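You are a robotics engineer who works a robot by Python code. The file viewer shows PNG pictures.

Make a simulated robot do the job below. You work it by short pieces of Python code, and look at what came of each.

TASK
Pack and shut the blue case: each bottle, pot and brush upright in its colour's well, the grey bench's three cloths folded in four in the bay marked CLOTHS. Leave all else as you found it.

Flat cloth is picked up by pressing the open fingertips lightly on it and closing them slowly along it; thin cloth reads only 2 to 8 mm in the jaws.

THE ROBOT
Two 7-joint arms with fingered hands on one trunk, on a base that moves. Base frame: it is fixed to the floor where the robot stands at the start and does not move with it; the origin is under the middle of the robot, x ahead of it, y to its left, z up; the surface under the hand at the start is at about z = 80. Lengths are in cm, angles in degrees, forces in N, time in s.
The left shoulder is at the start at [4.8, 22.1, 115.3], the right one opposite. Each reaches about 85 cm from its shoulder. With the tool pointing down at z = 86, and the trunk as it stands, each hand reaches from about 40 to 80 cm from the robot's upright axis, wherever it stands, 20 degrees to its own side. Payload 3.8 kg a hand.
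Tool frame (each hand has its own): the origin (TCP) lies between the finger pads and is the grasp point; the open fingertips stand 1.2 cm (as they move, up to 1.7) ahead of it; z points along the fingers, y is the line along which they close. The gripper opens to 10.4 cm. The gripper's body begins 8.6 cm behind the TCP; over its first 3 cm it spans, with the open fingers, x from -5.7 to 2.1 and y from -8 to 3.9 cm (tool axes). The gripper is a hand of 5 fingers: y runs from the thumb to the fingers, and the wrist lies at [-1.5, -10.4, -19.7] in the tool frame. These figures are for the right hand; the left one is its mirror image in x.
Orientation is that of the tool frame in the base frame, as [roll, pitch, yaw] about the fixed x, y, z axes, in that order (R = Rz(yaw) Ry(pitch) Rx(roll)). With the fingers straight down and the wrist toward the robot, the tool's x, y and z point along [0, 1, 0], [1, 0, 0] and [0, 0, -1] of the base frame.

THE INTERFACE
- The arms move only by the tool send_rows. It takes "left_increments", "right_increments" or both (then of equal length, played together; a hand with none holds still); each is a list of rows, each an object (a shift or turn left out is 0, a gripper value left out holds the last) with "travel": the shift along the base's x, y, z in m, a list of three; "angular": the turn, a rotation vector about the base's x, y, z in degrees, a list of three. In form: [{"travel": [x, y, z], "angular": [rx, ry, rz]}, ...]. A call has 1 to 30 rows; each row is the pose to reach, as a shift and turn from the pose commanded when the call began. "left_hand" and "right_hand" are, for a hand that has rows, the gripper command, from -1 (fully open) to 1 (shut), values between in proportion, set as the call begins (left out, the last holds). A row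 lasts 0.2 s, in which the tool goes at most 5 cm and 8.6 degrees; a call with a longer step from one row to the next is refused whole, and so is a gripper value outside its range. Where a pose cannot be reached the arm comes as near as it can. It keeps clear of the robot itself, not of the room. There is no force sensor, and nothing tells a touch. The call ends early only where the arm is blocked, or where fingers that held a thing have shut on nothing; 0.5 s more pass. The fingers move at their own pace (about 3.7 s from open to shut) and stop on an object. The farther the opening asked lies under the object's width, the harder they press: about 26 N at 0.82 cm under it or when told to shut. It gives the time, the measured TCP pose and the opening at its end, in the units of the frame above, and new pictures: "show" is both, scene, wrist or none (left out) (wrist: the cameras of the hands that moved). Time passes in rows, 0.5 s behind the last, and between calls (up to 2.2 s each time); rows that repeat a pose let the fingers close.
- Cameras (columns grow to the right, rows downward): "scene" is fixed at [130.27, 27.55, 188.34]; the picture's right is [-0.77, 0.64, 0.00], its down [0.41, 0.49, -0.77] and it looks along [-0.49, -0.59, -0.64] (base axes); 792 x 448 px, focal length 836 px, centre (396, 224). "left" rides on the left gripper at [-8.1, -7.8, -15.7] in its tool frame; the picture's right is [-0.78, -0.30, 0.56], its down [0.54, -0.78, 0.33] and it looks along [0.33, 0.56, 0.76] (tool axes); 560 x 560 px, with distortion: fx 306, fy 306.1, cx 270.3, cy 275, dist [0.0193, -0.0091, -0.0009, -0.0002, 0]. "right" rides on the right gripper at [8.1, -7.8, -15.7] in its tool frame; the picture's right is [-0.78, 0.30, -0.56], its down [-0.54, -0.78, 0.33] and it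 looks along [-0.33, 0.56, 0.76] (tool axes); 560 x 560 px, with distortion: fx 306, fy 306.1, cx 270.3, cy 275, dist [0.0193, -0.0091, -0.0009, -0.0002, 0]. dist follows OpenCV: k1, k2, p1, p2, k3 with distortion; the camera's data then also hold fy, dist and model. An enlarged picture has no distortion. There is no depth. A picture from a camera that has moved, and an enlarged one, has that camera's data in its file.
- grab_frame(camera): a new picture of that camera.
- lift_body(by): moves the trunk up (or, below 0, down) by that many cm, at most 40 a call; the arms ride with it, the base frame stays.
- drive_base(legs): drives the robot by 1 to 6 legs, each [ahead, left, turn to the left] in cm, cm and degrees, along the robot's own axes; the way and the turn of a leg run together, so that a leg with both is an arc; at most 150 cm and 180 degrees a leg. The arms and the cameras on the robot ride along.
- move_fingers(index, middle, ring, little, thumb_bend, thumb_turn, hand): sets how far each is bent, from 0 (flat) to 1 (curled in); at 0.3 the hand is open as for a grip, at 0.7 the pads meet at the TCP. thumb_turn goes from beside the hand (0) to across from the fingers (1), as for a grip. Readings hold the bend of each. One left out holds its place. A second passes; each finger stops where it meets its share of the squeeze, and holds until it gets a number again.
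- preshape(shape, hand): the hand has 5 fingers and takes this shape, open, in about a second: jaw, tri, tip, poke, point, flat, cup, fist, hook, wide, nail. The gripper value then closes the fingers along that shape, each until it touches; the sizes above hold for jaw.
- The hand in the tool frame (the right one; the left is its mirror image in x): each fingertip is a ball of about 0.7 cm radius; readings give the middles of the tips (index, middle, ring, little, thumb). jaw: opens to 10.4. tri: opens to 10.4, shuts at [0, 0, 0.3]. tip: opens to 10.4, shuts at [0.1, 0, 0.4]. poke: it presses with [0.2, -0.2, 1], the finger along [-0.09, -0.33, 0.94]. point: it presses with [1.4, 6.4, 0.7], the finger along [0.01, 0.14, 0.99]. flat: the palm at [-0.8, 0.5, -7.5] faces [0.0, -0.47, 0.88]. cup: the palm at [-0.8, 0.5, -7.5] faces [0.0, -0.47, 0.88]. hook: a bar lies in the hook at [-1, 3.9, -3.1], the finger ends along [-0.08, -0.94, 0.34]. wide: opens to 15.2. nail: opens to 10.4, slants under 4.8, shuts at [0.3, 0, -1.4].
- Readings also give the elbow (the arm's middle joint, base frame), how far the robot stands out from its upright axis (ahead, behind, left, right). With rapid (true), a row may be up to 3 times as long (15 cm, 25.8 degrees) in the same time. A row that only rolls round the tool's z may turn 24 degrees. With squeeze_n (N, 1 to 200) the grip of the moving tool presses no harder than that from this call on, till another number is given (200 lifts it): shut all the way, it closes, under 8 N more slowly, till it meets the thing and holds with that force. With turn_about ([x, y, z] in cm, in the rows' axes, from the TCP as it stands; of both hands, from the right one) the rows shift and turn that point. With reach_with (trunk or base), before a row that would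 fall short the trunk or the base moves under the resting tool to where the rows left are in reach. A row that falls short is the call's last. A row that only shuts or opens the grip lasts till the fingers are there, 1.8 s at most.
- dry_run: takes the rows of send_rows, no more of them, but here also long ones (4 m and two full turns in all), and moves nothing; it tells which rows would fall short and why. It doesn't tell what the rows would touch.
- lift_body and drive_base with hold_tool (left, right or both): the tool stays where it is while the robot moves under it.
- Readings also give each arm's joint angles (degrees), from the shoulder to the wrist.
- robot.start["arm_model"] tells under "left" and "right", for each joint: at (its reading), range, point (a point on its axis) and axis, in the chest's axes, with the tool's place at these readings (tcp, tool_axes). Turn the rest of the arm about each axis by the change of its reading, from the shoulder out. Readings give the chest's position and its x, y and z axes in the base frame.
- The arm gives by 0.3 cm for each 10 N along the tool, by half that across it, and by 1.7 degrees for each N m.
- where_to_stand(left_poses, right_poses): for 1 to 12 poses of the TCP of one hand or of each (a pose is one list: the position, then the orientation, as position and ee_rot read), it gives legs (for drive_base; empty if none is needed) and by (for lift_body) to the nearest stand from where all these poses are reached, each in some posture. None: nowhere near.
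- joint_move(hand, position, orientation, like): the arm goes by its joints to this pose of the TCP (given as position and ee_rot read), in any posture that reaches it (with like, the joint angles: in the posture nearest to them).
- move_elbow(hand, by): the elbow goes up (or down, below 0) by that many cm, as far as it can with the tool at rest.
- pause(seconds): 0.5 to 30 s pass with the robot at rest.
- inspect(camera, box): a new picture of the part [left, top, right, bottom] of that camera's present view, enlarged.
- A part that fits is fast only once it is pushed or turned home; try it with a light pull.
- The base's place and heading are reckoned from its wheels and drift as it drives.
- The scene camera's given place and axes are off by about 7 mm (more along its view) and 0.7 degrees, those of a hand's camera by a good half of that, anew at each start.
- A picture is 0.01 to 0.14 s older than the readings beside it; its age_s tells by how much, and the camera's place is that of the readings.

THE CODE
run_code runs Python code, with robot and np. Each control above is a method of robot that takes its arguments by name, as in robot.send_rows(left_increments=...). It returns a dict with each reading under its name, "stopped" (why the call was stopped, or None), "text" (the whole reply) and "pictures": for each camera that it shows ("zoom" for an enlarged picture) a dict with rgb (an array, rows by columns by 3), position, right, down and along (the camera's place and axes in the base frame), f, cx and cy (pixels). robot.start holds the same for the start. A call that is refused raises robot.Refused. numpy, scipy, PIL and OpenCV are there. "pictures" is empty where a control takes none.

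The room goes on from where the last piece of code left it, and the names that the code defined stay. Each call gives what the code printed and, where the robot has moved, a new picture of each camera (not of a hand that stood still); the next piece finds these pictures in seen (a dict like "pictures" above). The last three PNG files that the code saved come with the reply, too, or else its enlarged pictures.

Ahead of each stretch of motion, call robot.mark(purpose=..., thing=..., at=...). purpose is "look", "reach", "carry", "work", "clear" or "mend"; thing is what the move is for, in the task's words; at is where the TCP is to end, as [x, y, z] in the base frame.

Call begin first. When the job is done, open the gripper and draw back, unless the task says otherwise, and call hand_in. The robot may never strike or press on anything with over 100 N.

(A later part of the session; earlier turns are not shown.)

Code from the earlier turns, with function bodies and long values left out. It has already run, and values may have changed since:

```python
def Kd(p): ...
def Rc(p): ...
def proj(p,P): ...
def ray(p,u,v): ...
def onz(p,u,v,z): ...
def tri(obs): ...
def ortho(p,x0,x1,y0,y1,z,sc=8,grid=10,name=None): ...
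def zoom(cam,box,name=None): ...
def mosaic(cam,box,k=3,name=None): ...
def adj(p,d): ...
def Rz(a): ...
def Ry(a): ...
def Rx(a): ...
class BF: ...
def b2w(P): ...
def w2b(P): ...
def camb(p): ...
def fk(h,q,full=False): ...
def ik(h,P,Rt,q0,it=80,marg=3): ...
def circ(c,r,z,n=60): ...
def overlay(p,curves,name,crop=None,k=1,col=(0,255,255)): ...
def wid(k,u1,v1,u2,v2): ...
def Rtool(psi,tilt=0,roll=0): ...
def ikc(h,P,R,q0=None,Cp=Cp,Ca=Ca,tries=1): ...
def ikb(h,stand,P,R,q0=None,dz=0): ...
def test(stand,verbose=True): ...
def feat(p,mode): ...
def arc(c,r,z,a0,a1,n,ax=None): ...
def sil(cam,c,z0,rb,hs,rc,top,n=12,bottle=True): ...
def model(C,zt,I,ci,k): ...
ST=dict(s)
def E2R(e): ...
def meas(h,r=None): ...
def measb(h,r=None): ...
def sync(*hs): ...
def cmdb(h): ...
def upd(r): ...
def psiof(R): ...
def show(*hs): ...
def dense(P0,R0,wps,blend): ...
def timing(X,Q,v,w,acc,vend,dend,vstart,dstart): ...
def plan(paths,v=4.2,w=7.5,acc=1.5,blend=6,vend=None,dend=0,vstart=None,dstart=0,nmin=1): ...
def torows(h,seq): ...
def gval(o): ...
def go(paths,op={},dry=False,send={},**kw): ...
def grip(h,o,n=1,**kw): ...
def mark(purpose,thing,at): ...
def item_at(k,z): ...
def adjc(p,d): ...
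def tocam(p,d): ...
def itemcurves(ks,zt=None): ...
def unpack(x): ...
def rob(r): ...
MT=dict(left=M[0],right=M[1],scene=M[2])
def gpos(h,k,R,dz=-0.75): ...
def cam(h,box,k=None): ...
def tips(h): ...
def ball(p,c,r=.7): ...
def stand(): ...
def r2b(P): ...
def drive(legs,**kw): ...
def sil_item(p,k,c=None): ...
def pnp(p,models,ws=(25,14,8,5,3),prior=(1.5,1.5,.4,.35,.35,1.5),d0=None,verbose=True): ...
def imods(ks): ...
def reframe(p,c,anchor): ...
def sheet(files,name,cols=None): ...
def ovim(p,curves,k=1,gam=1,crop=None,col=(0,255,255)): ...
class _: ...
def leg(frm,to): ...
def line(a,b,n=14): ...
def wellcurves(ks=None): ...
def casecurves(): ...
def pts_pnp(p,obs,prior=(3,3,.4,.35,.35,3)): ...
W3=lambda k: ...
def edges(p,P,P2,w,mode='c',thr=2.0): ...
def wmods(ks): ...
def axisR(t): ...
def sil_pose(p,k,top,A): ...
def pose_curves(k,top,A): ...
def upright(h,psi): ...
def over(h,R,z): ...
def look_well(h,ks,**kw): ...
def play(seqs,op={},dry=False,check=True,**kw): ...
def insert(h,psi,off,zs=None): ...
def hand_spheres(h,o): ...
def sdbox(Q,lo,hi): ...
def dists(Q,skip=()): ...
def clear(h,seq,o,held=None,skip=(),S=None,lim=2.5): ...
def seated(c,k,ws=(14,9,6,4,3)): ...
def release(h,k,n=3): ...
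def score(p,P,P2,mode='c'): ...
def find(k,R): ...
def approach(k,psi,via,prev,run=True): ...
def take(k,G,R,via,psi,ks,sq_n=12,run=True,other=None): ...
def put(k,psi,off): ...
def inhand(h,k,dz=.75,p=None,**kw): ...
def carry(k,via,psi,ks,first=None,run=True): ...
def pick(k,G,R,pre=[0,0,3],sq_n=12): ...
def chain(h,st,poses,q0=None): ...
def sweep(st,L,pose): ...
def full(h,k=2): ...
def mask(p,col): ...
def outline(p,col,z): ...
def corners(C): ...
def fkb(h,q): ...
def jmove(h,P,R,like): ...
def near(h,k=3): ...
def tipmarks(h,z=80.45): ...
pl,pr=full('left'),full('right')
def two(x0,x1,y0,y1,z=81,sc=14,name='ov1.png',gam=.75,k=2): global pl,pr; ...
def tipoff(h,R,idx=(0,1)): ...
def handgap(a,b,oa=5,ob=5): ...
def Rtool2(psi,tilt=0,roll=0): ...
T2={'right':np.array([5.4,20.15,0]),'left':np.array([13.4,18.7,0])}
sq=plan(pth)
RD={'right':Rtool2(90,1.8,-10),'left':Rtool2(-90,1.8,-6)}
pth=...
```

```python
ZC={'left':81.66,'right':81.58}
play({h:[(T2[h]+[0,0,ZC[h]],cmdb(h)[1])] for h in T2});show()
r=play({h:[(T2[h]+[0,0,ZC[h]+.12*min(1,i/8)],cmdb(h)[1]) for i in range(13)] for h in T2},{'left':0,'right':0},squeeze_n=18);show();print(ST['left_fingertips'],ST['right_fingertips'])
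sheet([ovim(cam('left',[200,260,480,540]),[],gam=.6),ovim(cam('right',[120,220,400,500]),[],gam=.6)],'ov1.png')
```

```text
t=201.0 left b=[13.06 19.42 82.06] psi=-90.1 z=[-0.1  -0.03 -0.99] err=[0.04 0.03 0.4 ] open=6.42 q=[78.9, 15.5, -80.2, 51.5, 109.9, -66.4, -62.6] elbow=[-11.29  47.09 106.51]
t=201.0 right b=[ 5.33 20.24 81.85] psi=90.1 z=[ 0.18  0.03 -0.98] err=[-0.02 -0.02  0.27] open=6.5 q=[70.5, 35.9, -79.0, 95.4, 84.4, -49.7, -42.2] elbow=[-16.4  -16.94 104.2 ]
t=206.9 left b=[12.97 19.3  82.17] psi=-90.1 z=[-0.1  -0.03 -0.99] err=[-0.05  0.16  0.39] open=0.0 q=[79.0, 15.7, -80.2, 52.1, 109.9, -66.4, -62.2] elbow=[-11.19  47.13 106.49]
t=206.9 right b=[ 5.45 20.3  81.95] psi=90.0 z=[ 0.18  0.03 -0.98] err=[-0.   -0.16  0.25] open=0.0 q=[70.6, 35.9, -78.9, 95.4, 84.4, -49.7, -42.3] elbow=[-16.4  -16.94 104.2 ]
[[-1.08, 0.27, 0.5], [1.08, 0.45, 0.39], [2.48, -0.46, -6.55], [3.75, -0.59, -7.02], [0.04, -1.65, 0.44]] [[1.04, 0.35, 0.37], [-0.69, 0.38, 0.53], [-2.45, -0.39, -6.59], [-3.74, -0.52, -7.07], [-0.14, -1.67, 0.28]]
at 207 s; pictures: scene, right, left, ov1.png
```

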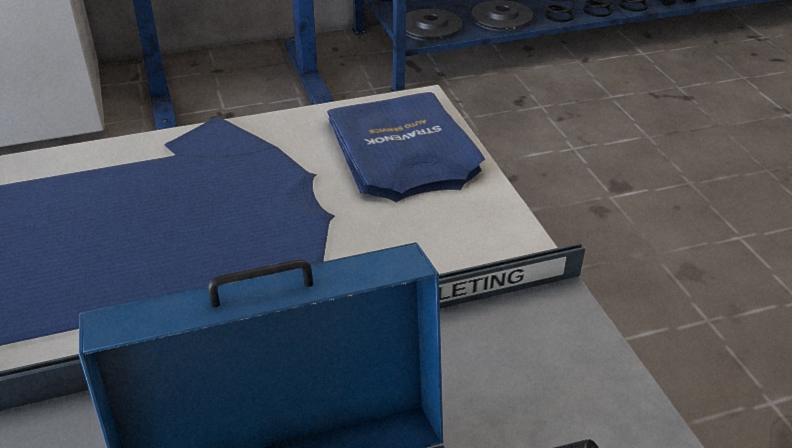

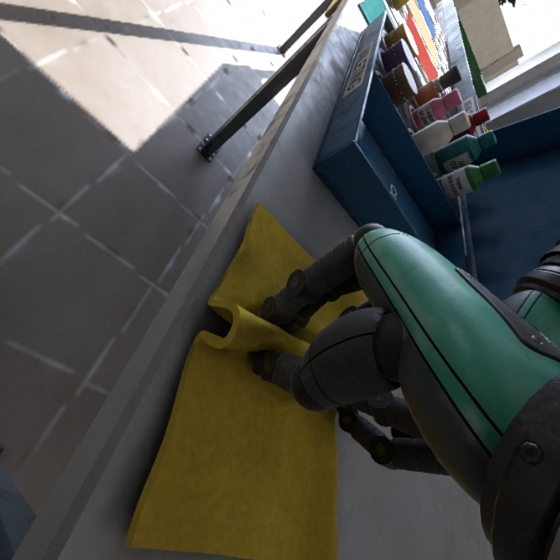

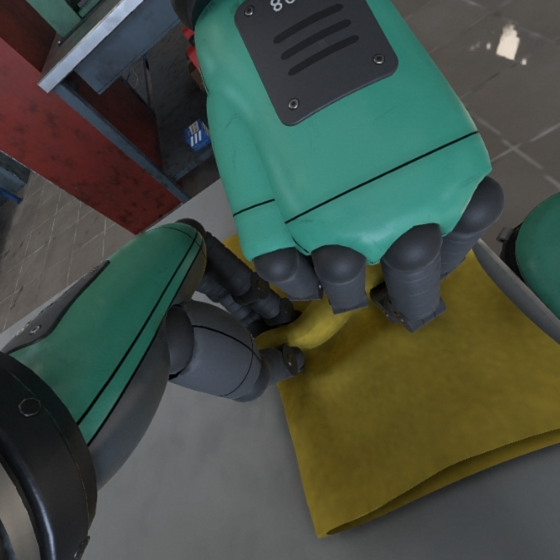

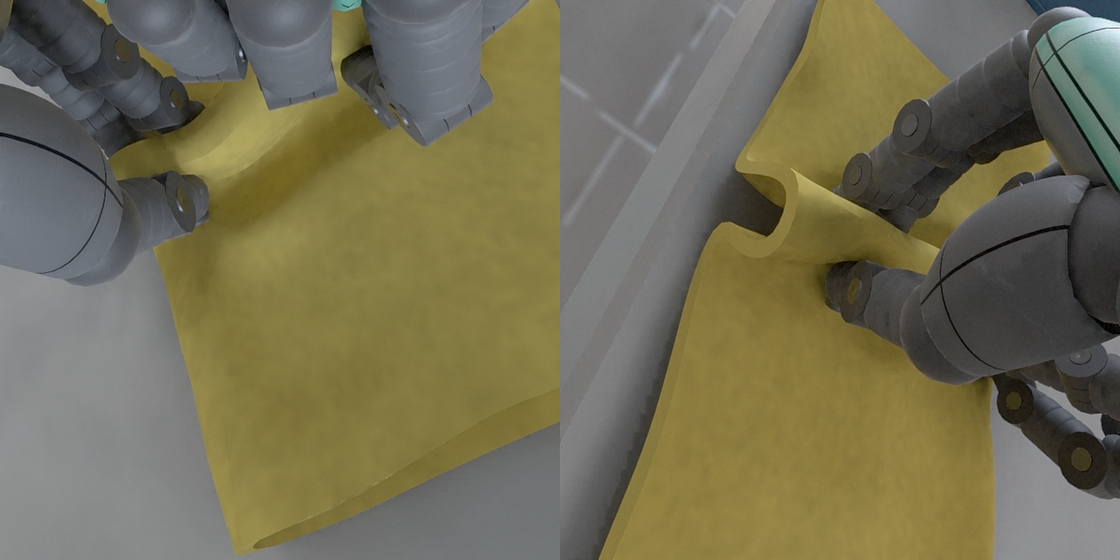

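```python
mark('work','yellow cloth',T2['right']+[0,0,98.5])
go({h:[(T2[h]+[0,0,98.5+(.3 if h=='left' else 0)],)] for h in T2},v=2,vstart=.9,dstart=3);show();print(ST['left_fingertips'],ST['right_fingertips'])
sheet([ovim(cam('left',[200,240,520,560]),[],gam=.6),ovim(cam('right',[80,220,400,540]),[],gam=.6)],'ov1.png')
```

```text
t=209.8 left b=[12.95 19.37 98.86] psi=-90.1 z=[-0.11 -0.02 -0.99] err=[0.03 0.15 0.06] open=0.0 q=[93.3, 19.2, -76.6, 60.0, 113.4, -77.3, -49.5] elbow=[-10.27  48.94 113.9 ]
t=209.8 right b=[ 5.42 20.19 98.5 ] psi=90.0 z=[ 0.18  0.03 -0.98] err=[-0.1  -0.09  0.  ] open=0.0 q=[85.1, 37.0, -71.0, 101.1, 93.6, -64.7, -33.4] elbow=[-14.64 -17.45 110.89]
[[-1.08, 0.27, 0.5], [1.19, 0.39, 0.45], [2.48, -0.46, -6.55], [3.75, -0.59, -7.02], [-0.11, -1.7, 0.43]] [[1.09, 0.12, 0.35], [-0.72, 0.39, 0.56], [-2.45, -0.39, -6.59], [-3.74, -0.52, -7.07], [0.0, -1.74, 0.39]]
at 211 s; pictures: scene, right, left, ov1.png
```

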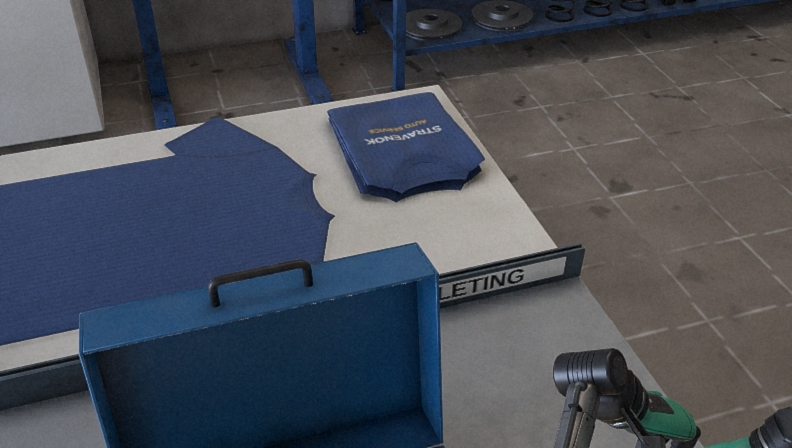

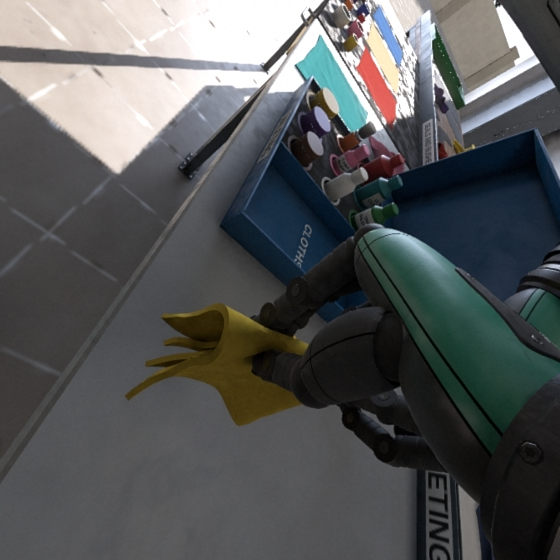

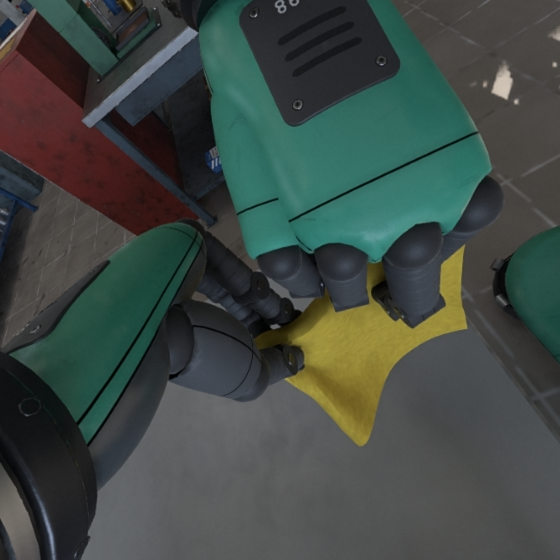

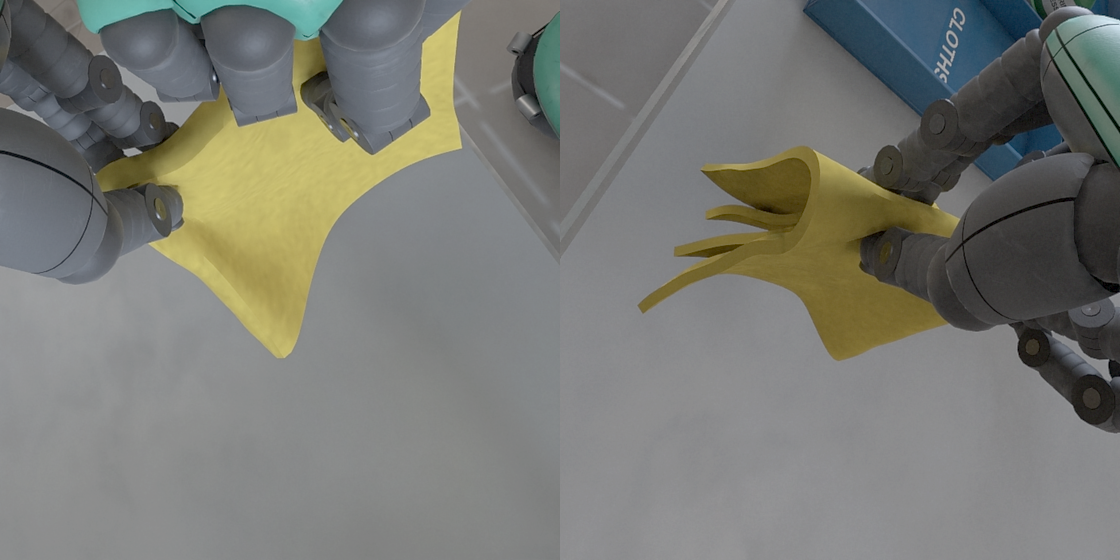

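```python
st=stand();dX=6.6
A={h:cmdb(h)[0]+[dX,0,-5.2] for h in T2}
LEGS=[[8.3,7.5,0],[0,19.5,0]]
for h in T2:
    R=cmdb(h)[1];end=A[h]+[8.3,27,0]
    clear(h,[(A[h]+[8.3,y,0],R) for y in np.arange(7.5,27.1,1.5)],0,lim=5)
    clear(h,[(end+d,R) for d in([3,0,0][::-1],[0,3,-4.5],[0,6.8,-9.3])],2.5,lim=5)
    print(h,end,chain(h,st+[8.3,27,0],[(end,R),(end+[0,7,-9.5],R)]))
mark('carry','yellow cloth',A['right']+[8.3,33.8,-9.3])
go({h:[(A[h],)] for h in T2},v=2)
drive(LEGS);show()
sheet([ovim(cam('left',[200,240,520,560]),casecurves(),gam=.6),ovim(cam('right',[40,140,440,540]),casecurves(),gam=.6)],'ov1.png')
```

```text
clearance {}
clearance {'case': (0.1, 2, 3), 'white': (1.9, 2, 6)}
right [20.2  47.25 93.3 ] 0.0/j6:52 0.0/j2:40
clearance {'lid': (3.1, 10, 12)}
clearance {'lid': (2.4, 2, 12), 'case': (1.1, 2, 14), 'green': (2.2, 2, 16)}
left [28.  46.4 93.6] 0.5/j4:9 0.7/j4:13
Traceback (most recent call last):
  File "code77", line 11, in <module>
    go({h:[(A[h],)] for h in T2},v=2)
    ~~^^^^^^^^^^^^^^^^^^^^^^^^^^^^^^^
  File "code13", line 67, in go
    def go(paths,op={},dry=False,send={},**kw): return play(plan(paths,**kw),op,dry,**send)
                                                       ~~~~^^^^^^^^^^^^^^^^^^^^^^^^^^^^^^^^
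  File "code32", line 10, in play
    if 'every row is in reach' not in t: raise RuntimeError('not moved: '+t[:900])
                                         ^^^^^^^^^^^^^^^^^^^^^^^^^^^^^^^^^^^^^^^^^
RuntimeError: not moved: left hand would fall short: row 5, 6 (row 5: the arm is stretched; short by 0.3 cm and 0.0 degrees; the last pose is in reach with the trunk moved by -5.0 cm; with reach_with the robot looks for a place from which the rows are in reach)
left fingertips at the last pose, as now bent (base frame): [[64.3, -3.7, 93.4], [63.5, -5.8, 93.2], [63.7, -8.0, 100.0], [63.4, -9.3, 100.3], [65.9, -5.3, 93.3]]
right fingertips at the last pose, as now bent (base frame): [[68.1, 3.1, 92.7], [67.7, 1.3, 92.8], [66.6, 1.2, 100.2], [66.0, 0.2, 100.9], [66.0, 2.7, 92.8]]
at 211 s; pictures: scene
```

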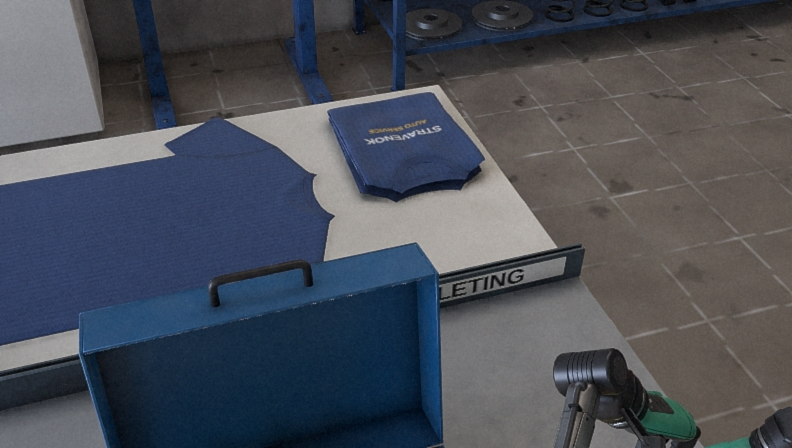

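```python
dX=3.3
A={h:cmdb(h)[0]+[dX,0,-5.2] for h in T2}
LEGS=[[11.5,7.5,0],[0,19.5,0]]
mark('carry','yellow cloth',A['right']+[11.5,33.8,-9])
go({h:[(A[h],)] for h in T2},v=2)
drive(LEGS);show()
sheet([ovim(cam('left',[200,240,520,560]),casecurves(),gam=.6),ovim(cam('right',[40,140,440,540]),casecurves(),gam=.6)],'ov1.png')
```

```text
stand [-32.27  46.57  -0.1 ] [107.49, 34.69, -110.1] [69.0, 35.0, 35.0, 44.0]
t=216.5 left b=[27.89 46.38 93.64] psi=-89.8 z=[-0.1  -0.03 -0.99] err=[0. 0. 0.] open=0.0 q=[89.8, 10.8, -76.2, 42.4, 111.8, -77.8, -60.4] elbow=[  1.66  71.48 112.09]
t=216.5 right b=[20.26 47.18 93.25] psi=90.2 z=[ 0.18  0.03 -0.98] err=[0. 0. 0.] open=0.0 q=[80.6, 33.5, -72.5, 92.3, 92.0, -61.5, -41.0] elbow=[ -2.49  10.92 108.71]
at 218 s; pictures: scene, right, left, ov1.png
```

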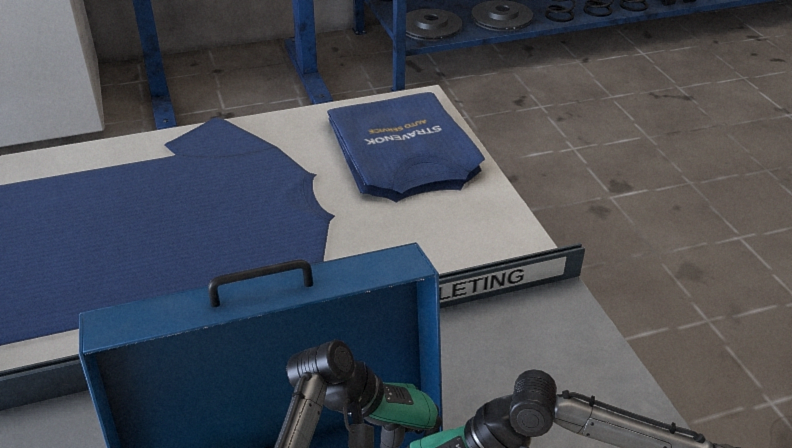

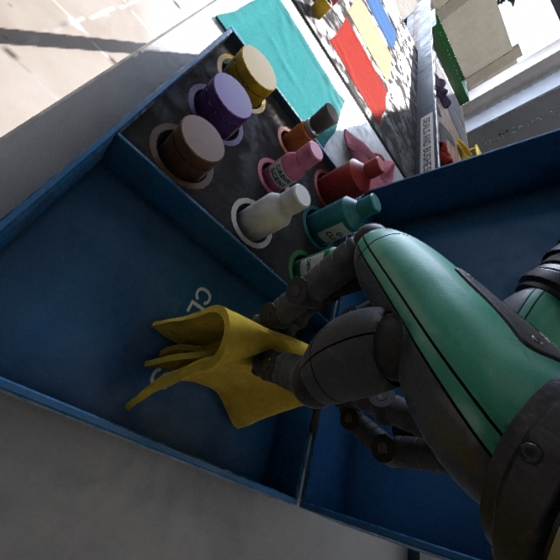

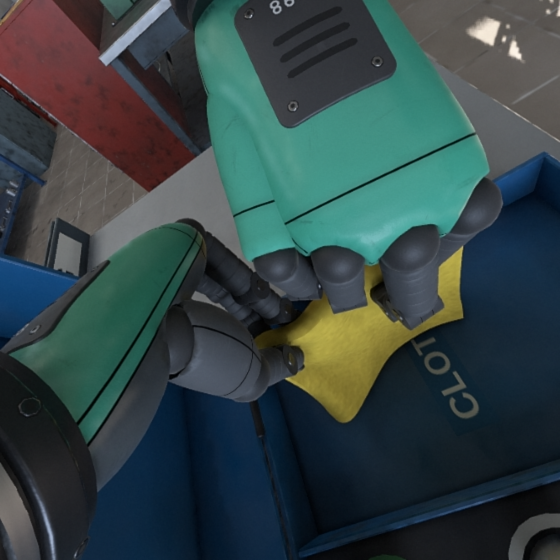

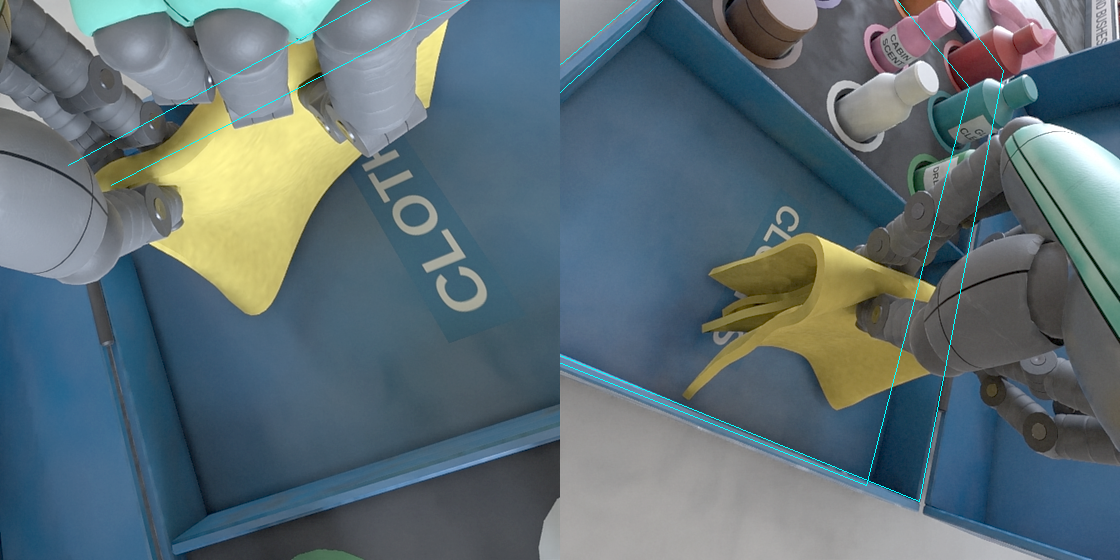

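```python
pr=cam('right',[60,0,420,330],3)
c,d=pnp(pr,wmods(['brown','white','purple','pink']),ws=(20,14,9,6,4,3),prior=(1,1,.4,.35,.35,.7));ovim(c,wellcurves()+casecurves(),gam=.7,k=.6).save('ov1.png')
reframe(pr,c,[20,50,83]);sync();show();print(stand())
B={h:cmdb(h)[0] for h in T2}
rel=lambda h,y,z:B[h]+[0,y-B['right'][1],z-B['right'][2]]
go({h:[(rel(h,33,93.5),)] for h in T2},dry=True)
go({h:[(rel(h,53.5,84.5),)] for h in T2},dry=True);
for h in T2: print(h,chain(h,stand()+[0,-9,0],[(rel(h,y,z),cmdb(h)[1]) for y,z in((38,93),(33,93),(45,91),(54,84.5))]))
```

```text
pnp [-0.08  0.09  0.18  0.11  0.19  0.27] n 148 med px 0.2 inl 0.95
reframe: anchor off by [ 0.21 -0.19 -0.17] turn -0.27
t=216.5 left b=[27.69 46.61 93.64] psi=-89.6 z=[-0.1  -0.03 -0.99] err=[0. 0. 0.] open=0.0 q=[89.8, 10.8, -76.2, 42.4, 111.8, -77.8, -60.4] elbow=[  1.34  71.59 112.09]
t=216.5 right b=[20.06 47.37 93.25] psi=90.4 z=[ 0.18  0.03 -0.98] err=[0. 0. 0.] open=0.0 q=[80.6, 33.5, -72.5, 92.3, 92.0, -61.5, -41.0] elbow=[ -2.52  11.01 108.71]
[-32.46  46.51   0.17]
dry: left hand would fall short: row 4, 5, 6 (row 4: the arm is stretched; short by 1.3 cm and 0.0 degrees; the last pose is in reach with the trunk moved by -10.0 cm; with reach_with the robot looks for a place from which the rows are in reach)
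left fingertips at the last pose, as now bent (base frame): [[73.3, -15.6, 93.6], [72.4, -17.7, 93.3], [72.7, -19.9, 100.1], [72.4, -21.2, 100.5], [74.9, -17.2, 93.4]]
right fingertips at the last pose, as now bent (base frame): [[77.0, -9.0, 93.0], [76.7, -10.8, 93.1], [75.5, -10.9, 100.5], [75.0, -11.9, 101.2], [74.9, -9.4, 93.1]]
dry: every row is in reach
left fingertips at the last pose, as now bent (base frame): [[92.5, -22.7, 84.6], [91.7, -24.8, 84.3], [91.9, -27.0, 91.1], [91.7, -28.3, 91.5], [94.1, -24.3, 84.4]]
right fingertips at the last pose, as now bent (base frame): [[96.2, -16.1, 84.0], [95.9, -17.9, 84.1], [94.8, -18.0, 91.5], [94.2, -19.0, 92.2], [94.2, -16.5, 84.1]]
right 0.0/j4:52 0.0/j4:49 0.0/j2:46 0.0/j2:29
left 0.0/j2:34 0.0/j2:24 0.0/j6:36 0.0/j6:34
at 219 s; pictures: scene, ov1.png
```

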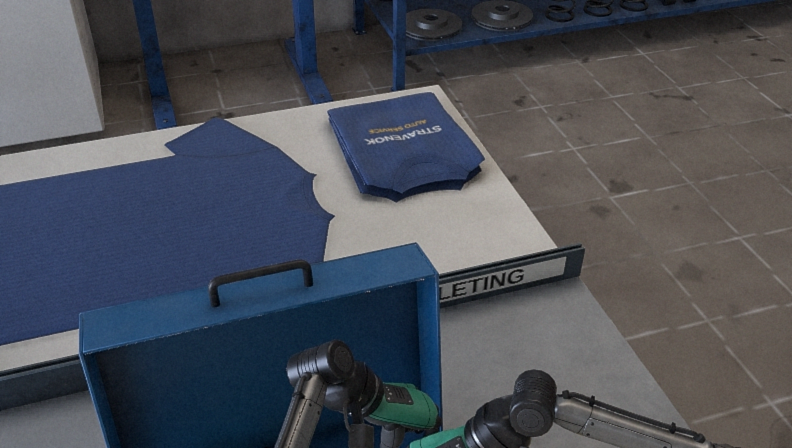

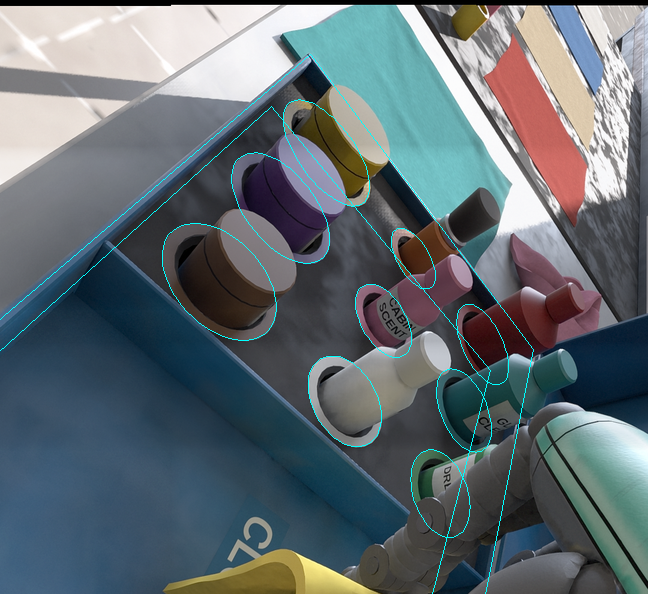

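```python
mark('mend','yellow cloth',rel('right',53.5,84.5))
drive([[0,-10,0]])
B={h:cmdb(h)[0] for h in T2};print(B)
pth={h:[(rel(h,33,93.6),),(rel(h,36,92.8),),(rel(h,41.5,92),),(rel(h,45.5,90),),(rel(h,48.3,87.3),)] for h in T2}
sq=plan(pth,v=1.6,blend=1.5)
m=min(clear(h,sq[h],0,lim=4) for h in T2)
if m>1: play(sq);show()
sheet([ovim(cam('left',[200,240,520,560]),[],gam=.6),ovim(cam('right',[40,160,440,560]),[],gam=.6)],'ov1.png')
```

```text
stand [-32.51  36.51   0.27] [98.12, 38.2, -110.0] [69.0, 35.0, 32.0, 44.0]
{'right': array([20.15, 37.26, 93.26]), 'left': array([27.67, 36.41, 93.55])}
clearance {}
clearance {'lid': (3.0, 9, 12)}
t=224.7 left b=[27.71 47.59 87.56] psi=-89.4 z=[-0.1  -0.03 -0.99] err=[ 0.12 -0.08 -0.03] open=0.0 q=[83.1, 23.1, -74.5, 46.2, 111.9, -79.1, -70.7] elbow=[ -0.48  67.82 109.09]
t=224.7 right b=[20.13 48.48 87.27] psi=90.7 z=[ 0.17  0.03 -0.98] err=[ 0.17 -0.04 -0.03] open=0.0 q=[78.1, 14.8, -77.8, 78.2, 83.3, -54.9, -36.8] elbow=[ -0.01   9.98 106.2 ]
at 225 s; pictures: scene, right, left, ov1.png
```

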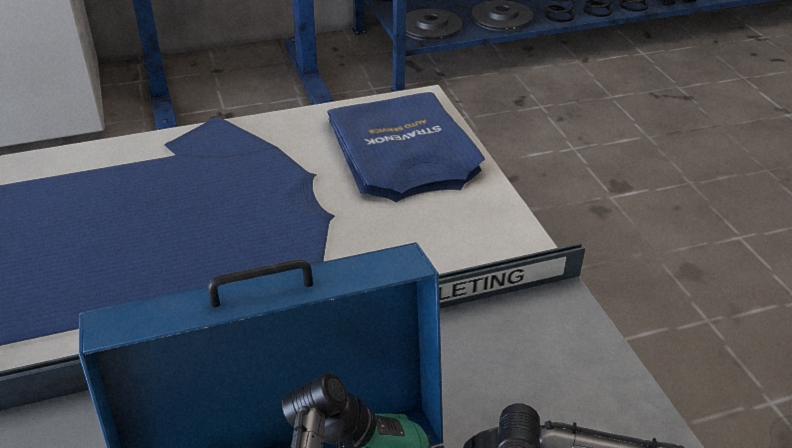

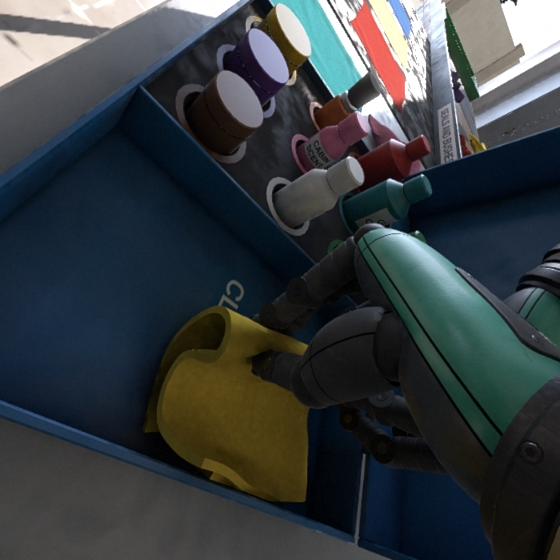

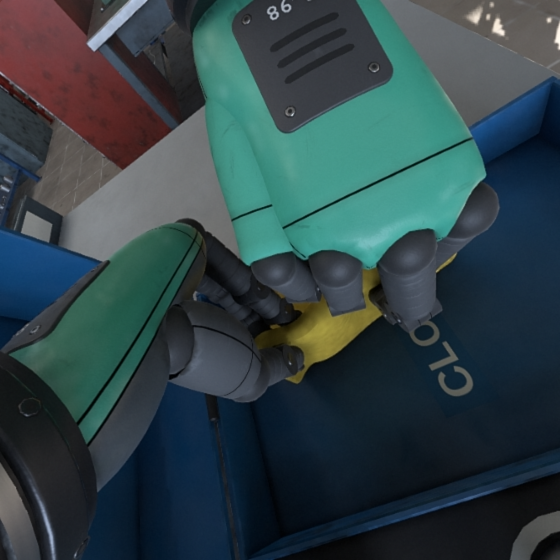

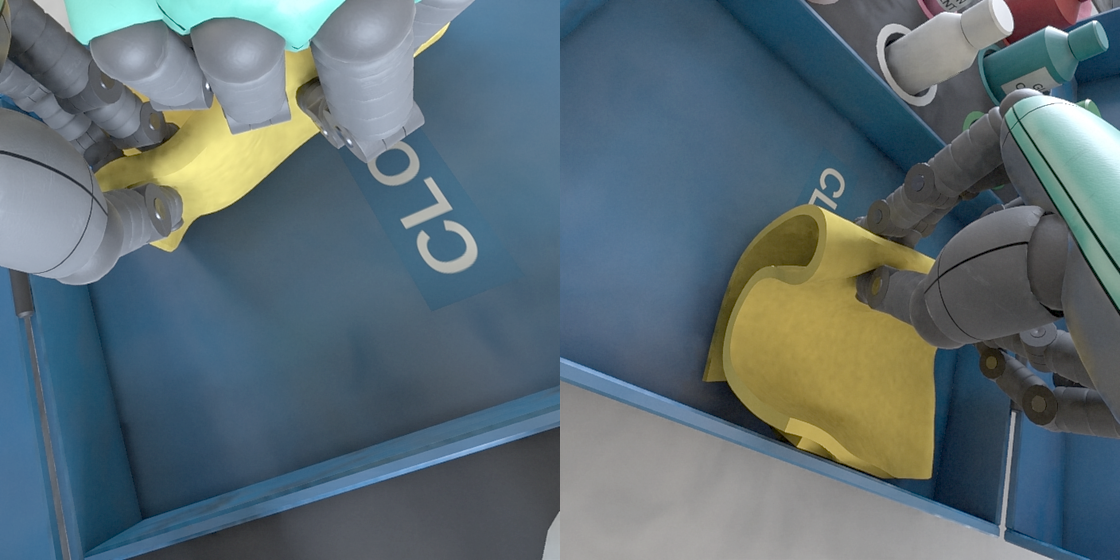

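```python
a=cam('left',[230,290,380,440]);b=cam('right',[130,300,350,520])
sheet([ovim(a,[],gam=.6),ovim(b,[],gam=.6)],'ov1.png')
l0=adjc(camb(robot.grab_frame(camera='left')['pictures']['left']),MT['left']);r0=adjc(camb(robot.grab_frame(camera='right')['pictures']['right']),MT['right'])
print('far lower corner',[onz(l0,297,383,z) for z in(80.9,82)],'divider/back corner floor',onz(l0,281,535,80.65))
print('near lower corner',onz(r0,144,433,80.9),'upper far',[onz(r0,306,502,z) for z in(82,83,84)],'upper near',[onz(r0,204,458,z) for z in(83,84,85)],'wall corner',onz(r0,355,548,85.05))
```

```text
far lower corner [array([29.84, 48.81, 80.9 ]), array([29.43, 49.13, 82.  ])] divider/back corner floor [34.41 57.31 80.65]
near lower corner [18.01 41.49 80.9 ] upper far [array([32.46, 41.43, 82.  ]), array([31.22, 41.37, 83.  ]), array([29.98, 41.3 , 84.  ])] upper near [array([21.26, 41.38, 83.  ]), array([20.58, 41.31, 84.  ]), array([19.9 , 41.25, 85.  ])] wall corner [34.98 39.83 85.05]
at 225 s; pictures: ov1.png
```

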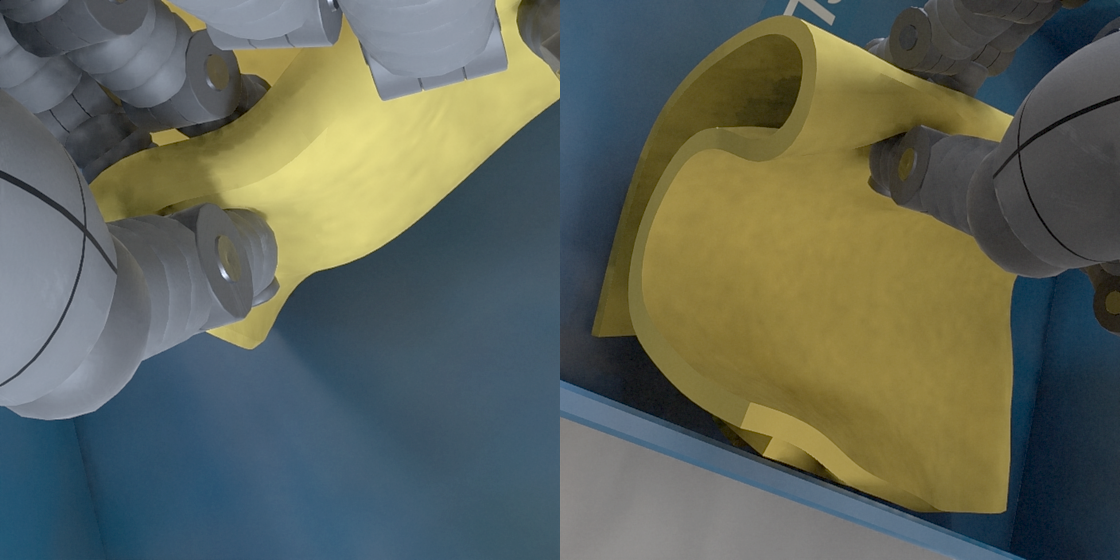

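```python
sq=plan({h:[(rel(h,53,87),)] for h in T2},v=1.3)
m=min(clear(h,sq[h],0,lim=4) for h in T2)
if m>.8: play(sq);show()
a=cam('left',[200,250,420,470]);b=cam('right',[110,290,370,550])
sheet([ovim(a,[],gam=.6),ovim(b,[],gam=.6)],'ov1.png')
```

```text
clearance {'case': (3.7, 4, 3)}
clearance {'lid': (4.0, 1, 23)}
t=226.1 left b=[27.67 52.3  87.26] psi=-89.4 z=[-0.1  -0.02 -0.99] err=[ 0.14 -0.06 -0.03] open=0.0 q=[82.2, 26.9, -72.9, 45.1, 111.8, -82.0, -75.0] elbow=[ -1.16  69.71 109.  ]
t=226.1 right b=[20.16 53.12 86.99] psi=90.6 z=[ 0.17  0.03 -0.98] err=[ 0.11 -0.05 -0.01] open=0.0 q=[79.2, 6.3, -79.4, 70.1, 82.6, -53.6, -35.9] elbow=[  0.47  14.43 106.59]
at 226 s; pictures: scene, right, left, ov1.png
```

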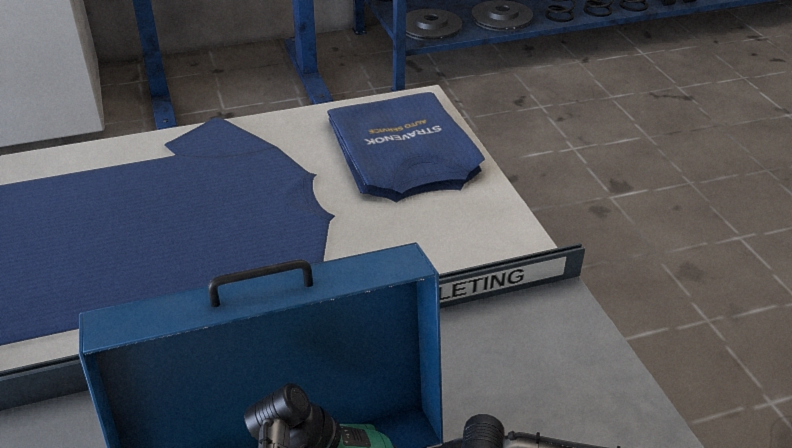

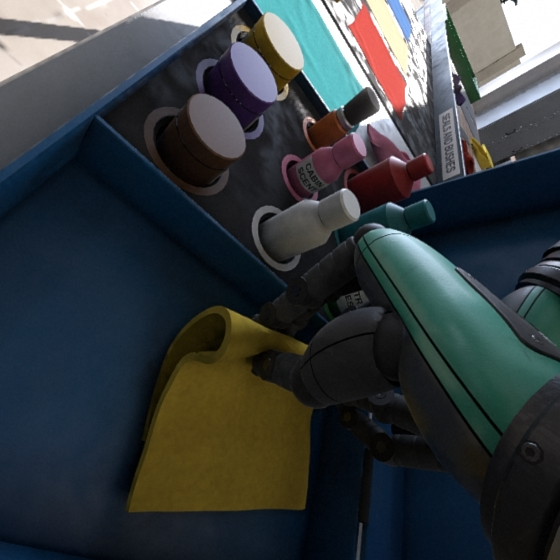

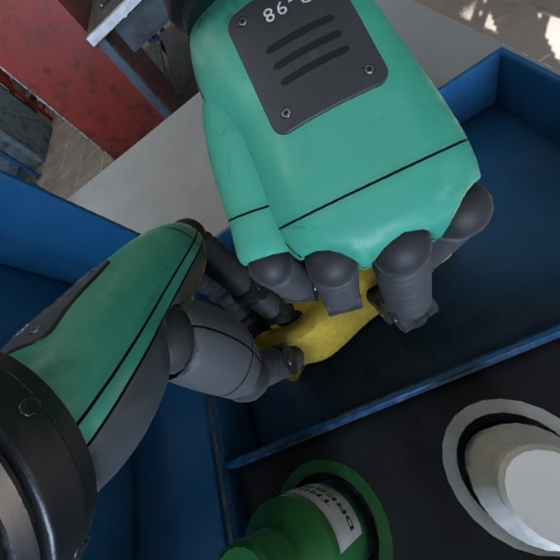

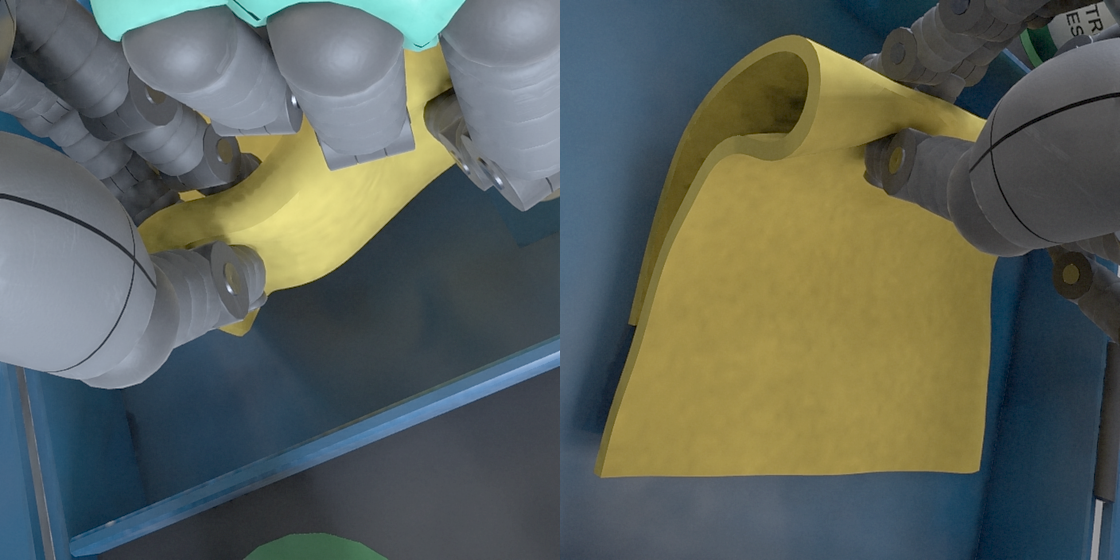

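```python
def raw(h): return adjc(camb(robot.grab_frame(camera=h)['pictures'][h]),MT[h])
l0,r0=raw('left'),raw('right');tl=tips('left')[[0,1,4]].mean(0)
def at_dist(p,uv,c,L):
    r=ray(p,*uv);o=p['position']-c;b=o@r;D=b*b-o@o+L*L;return o+r*(-b+np.sqrt(D))
for L in(10.5,11.5,12): print(L,'free',at_dist(l0,(362,445),tl,L),'after 1st',at_dist(l0,(345,421),tl,L),'-Y far',at_dist(r0,(238,427),tl,L),'upper far now',at_dist(r0,(306,509),tl,L))
print(onz(l0,295,381,80.9),tl)
ovim(cam('left',[265,335,345,415]),[],gam=.55,k=1.3).save('ov1.png')
```

```text
10.5 free [-0.21  6.15 -8.51] after 1st [ 0.61  4.17 -9.62] -Y far [ -0.03  -3.11 -10.03] upper far now [ 5.57 -6.97 -5.53]
11.5 free [ 0.1   6.08 -9.76] after 1st [  0.9    4.03 -10.73] -Y far [  0.8  -2.9 -11.1] upper far now [ 6.6  -6.94 -6.36]
12 free [  0.24   6.04 -10.36] after 1st [  1.04   3.96 -11.28] -Y far [  1.2   -2.8  -11.61] upper far now [ 7.1  -6.92 -6.76]
[29.81 53.41 80.9 ] [27.62 52.62 86.8 ]
at 226 s; pictures: ov1.png
```

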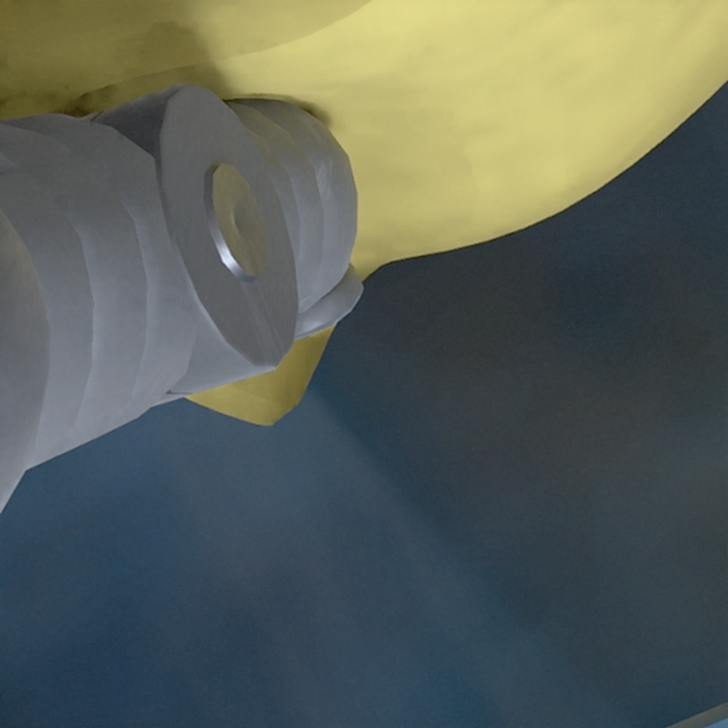

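```python
mark('mend','yellow cloth',rel('right',53.5,84.5))
sq=plan({h:[(rel(h,49,97),),(rel(h,36,98.8),),(rel(h,31,97),),(rel(h,31.5,93.3),)] for h in T2},v=2.6,blend=3)
m=min(clear(h,sq[h],0,lim=4) for h in T2)
if m>1:
    play(sq)
    sq=plan({h:[(rel(h,39.5,92.8),),(rel(h,43.5,90.3),),(rel(h,46.5,87.4),)] for h in T2},v=1.5,blend=1.5)
    m=min(clear(h,sq[h],0,lim=4) for h in T2)
    if m>.8: play(sq);show()
a=cam('left',[200,230,440,470]);b=cam('right',[90,280,370,560])
sheet([ovim(a,[],gam=.6),ovim(b,[],gam=.6)],'ov1.png')
```

```text
clearance {}
clearance {'lid': (3.3, 1, 23)}
clearance {}
clearance {'lid': (2.8, 9, 10), 'case': (3.9, 9, 1)}
t=232.8 left b=[27.71 45.79 87.66] psi=-89.4 z=[-0.1  -0.02 -0.99] err=[ 0.12 -0.09 -0.03] open=0.0 q=[83.6, 21.5, -75.6, 46.2, 112.1, -77.8, -69.3] elbow=[ -0.16  66.99 109.2 ]
t=232.8 right b=[20.2  46.65 87.35] psi=90.6 z=[ 0.17  0.03 -0.98] err=[ 0.12 -0.1  -0.05] open=0.0 q=[77.6, 17.9, -77.3, 80.5, 84.0, -55.4, -37.6] elbow=[ -0.31   8.5  106.2 ]
at 234 s; pictures: scene, right, left, ov1.png
```

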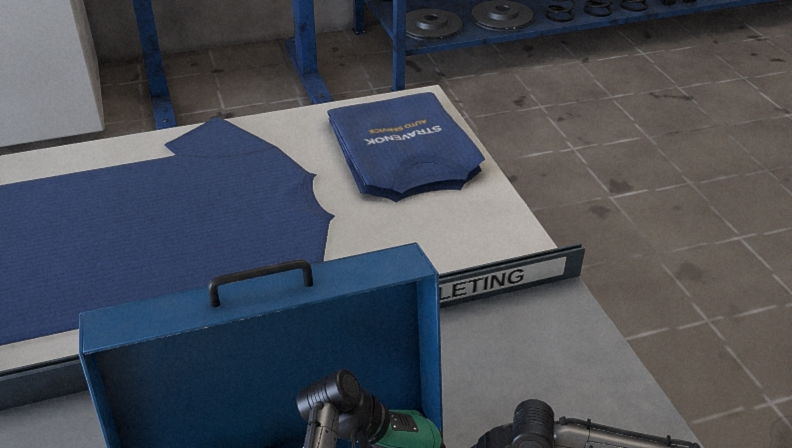

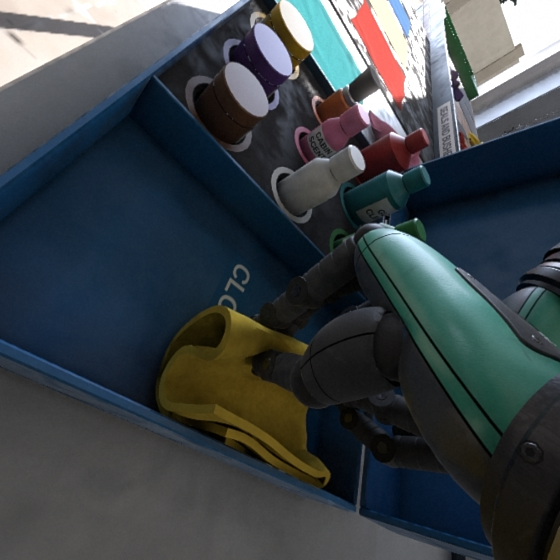

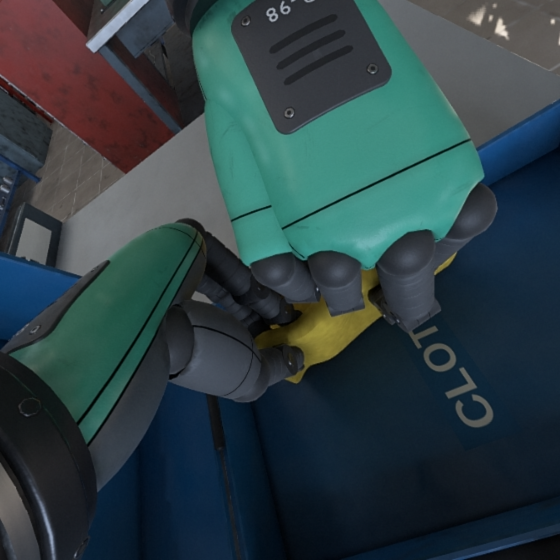

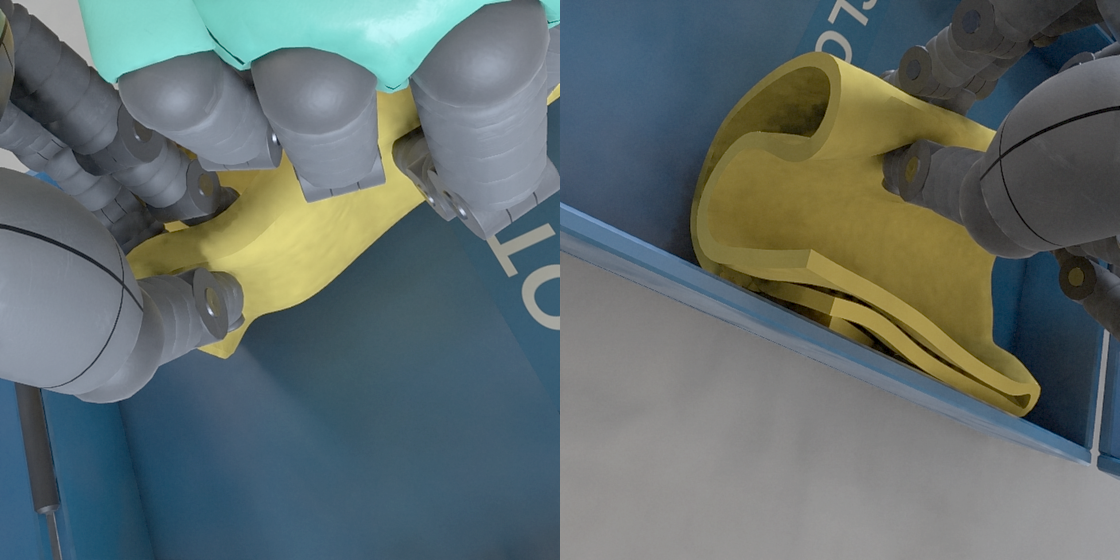

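```python
mark('carry','yellow cloth',rel('right',53.6,84))
sq=plan({h:[(rel(h,50.5,85.8),),(rel(h,53.6,83.9),)] for h in T2},v=1.2)
m=min(clear(h,sq[h],0,lim=4) for h in T2)
if m>.2: play(sq);show()
a=cam('left',[200,230,440,470]);b=cam('right',[90,270,380,560])
sheet([ovim(a,[],gam=.6),ovim(b,[],gam=.6)],'ov1.png')
```

```text
clearance {'case': (1.8, 7, 3), 'white': (3.0, 7, 6)}
clearance {'lid': (2.5, 7, 12), 'case': (2.6, 7, 12), 'green': (2.7, 7, 16)}
t=235.7 left b=[27.65 52.92 84.25] psi=-89.3 z=[-0.1  -0.02 -0.99] err=[ 0.17 -0.04  0.06] open=0.0 q=[80.0, 25.6, -73.2, 41.2, 111.8, -80.7, -78.9] elbow=[ -1.25  69.03 107.9 ]
t=235.7 right b=[20.1  53.73 83.86] psi=90.7 z=[ 0.17  0.03 -0.98] err=[ 0.14  0.   -0.04] open=0.0 q=[75.5, 4.2, -79.1, 66.6, 80.4, -51.8, -38.4] elbow=[ -0.15  15.52 104.9 ]
at 236 s; pictures: scene, right, left, ov1.png
```

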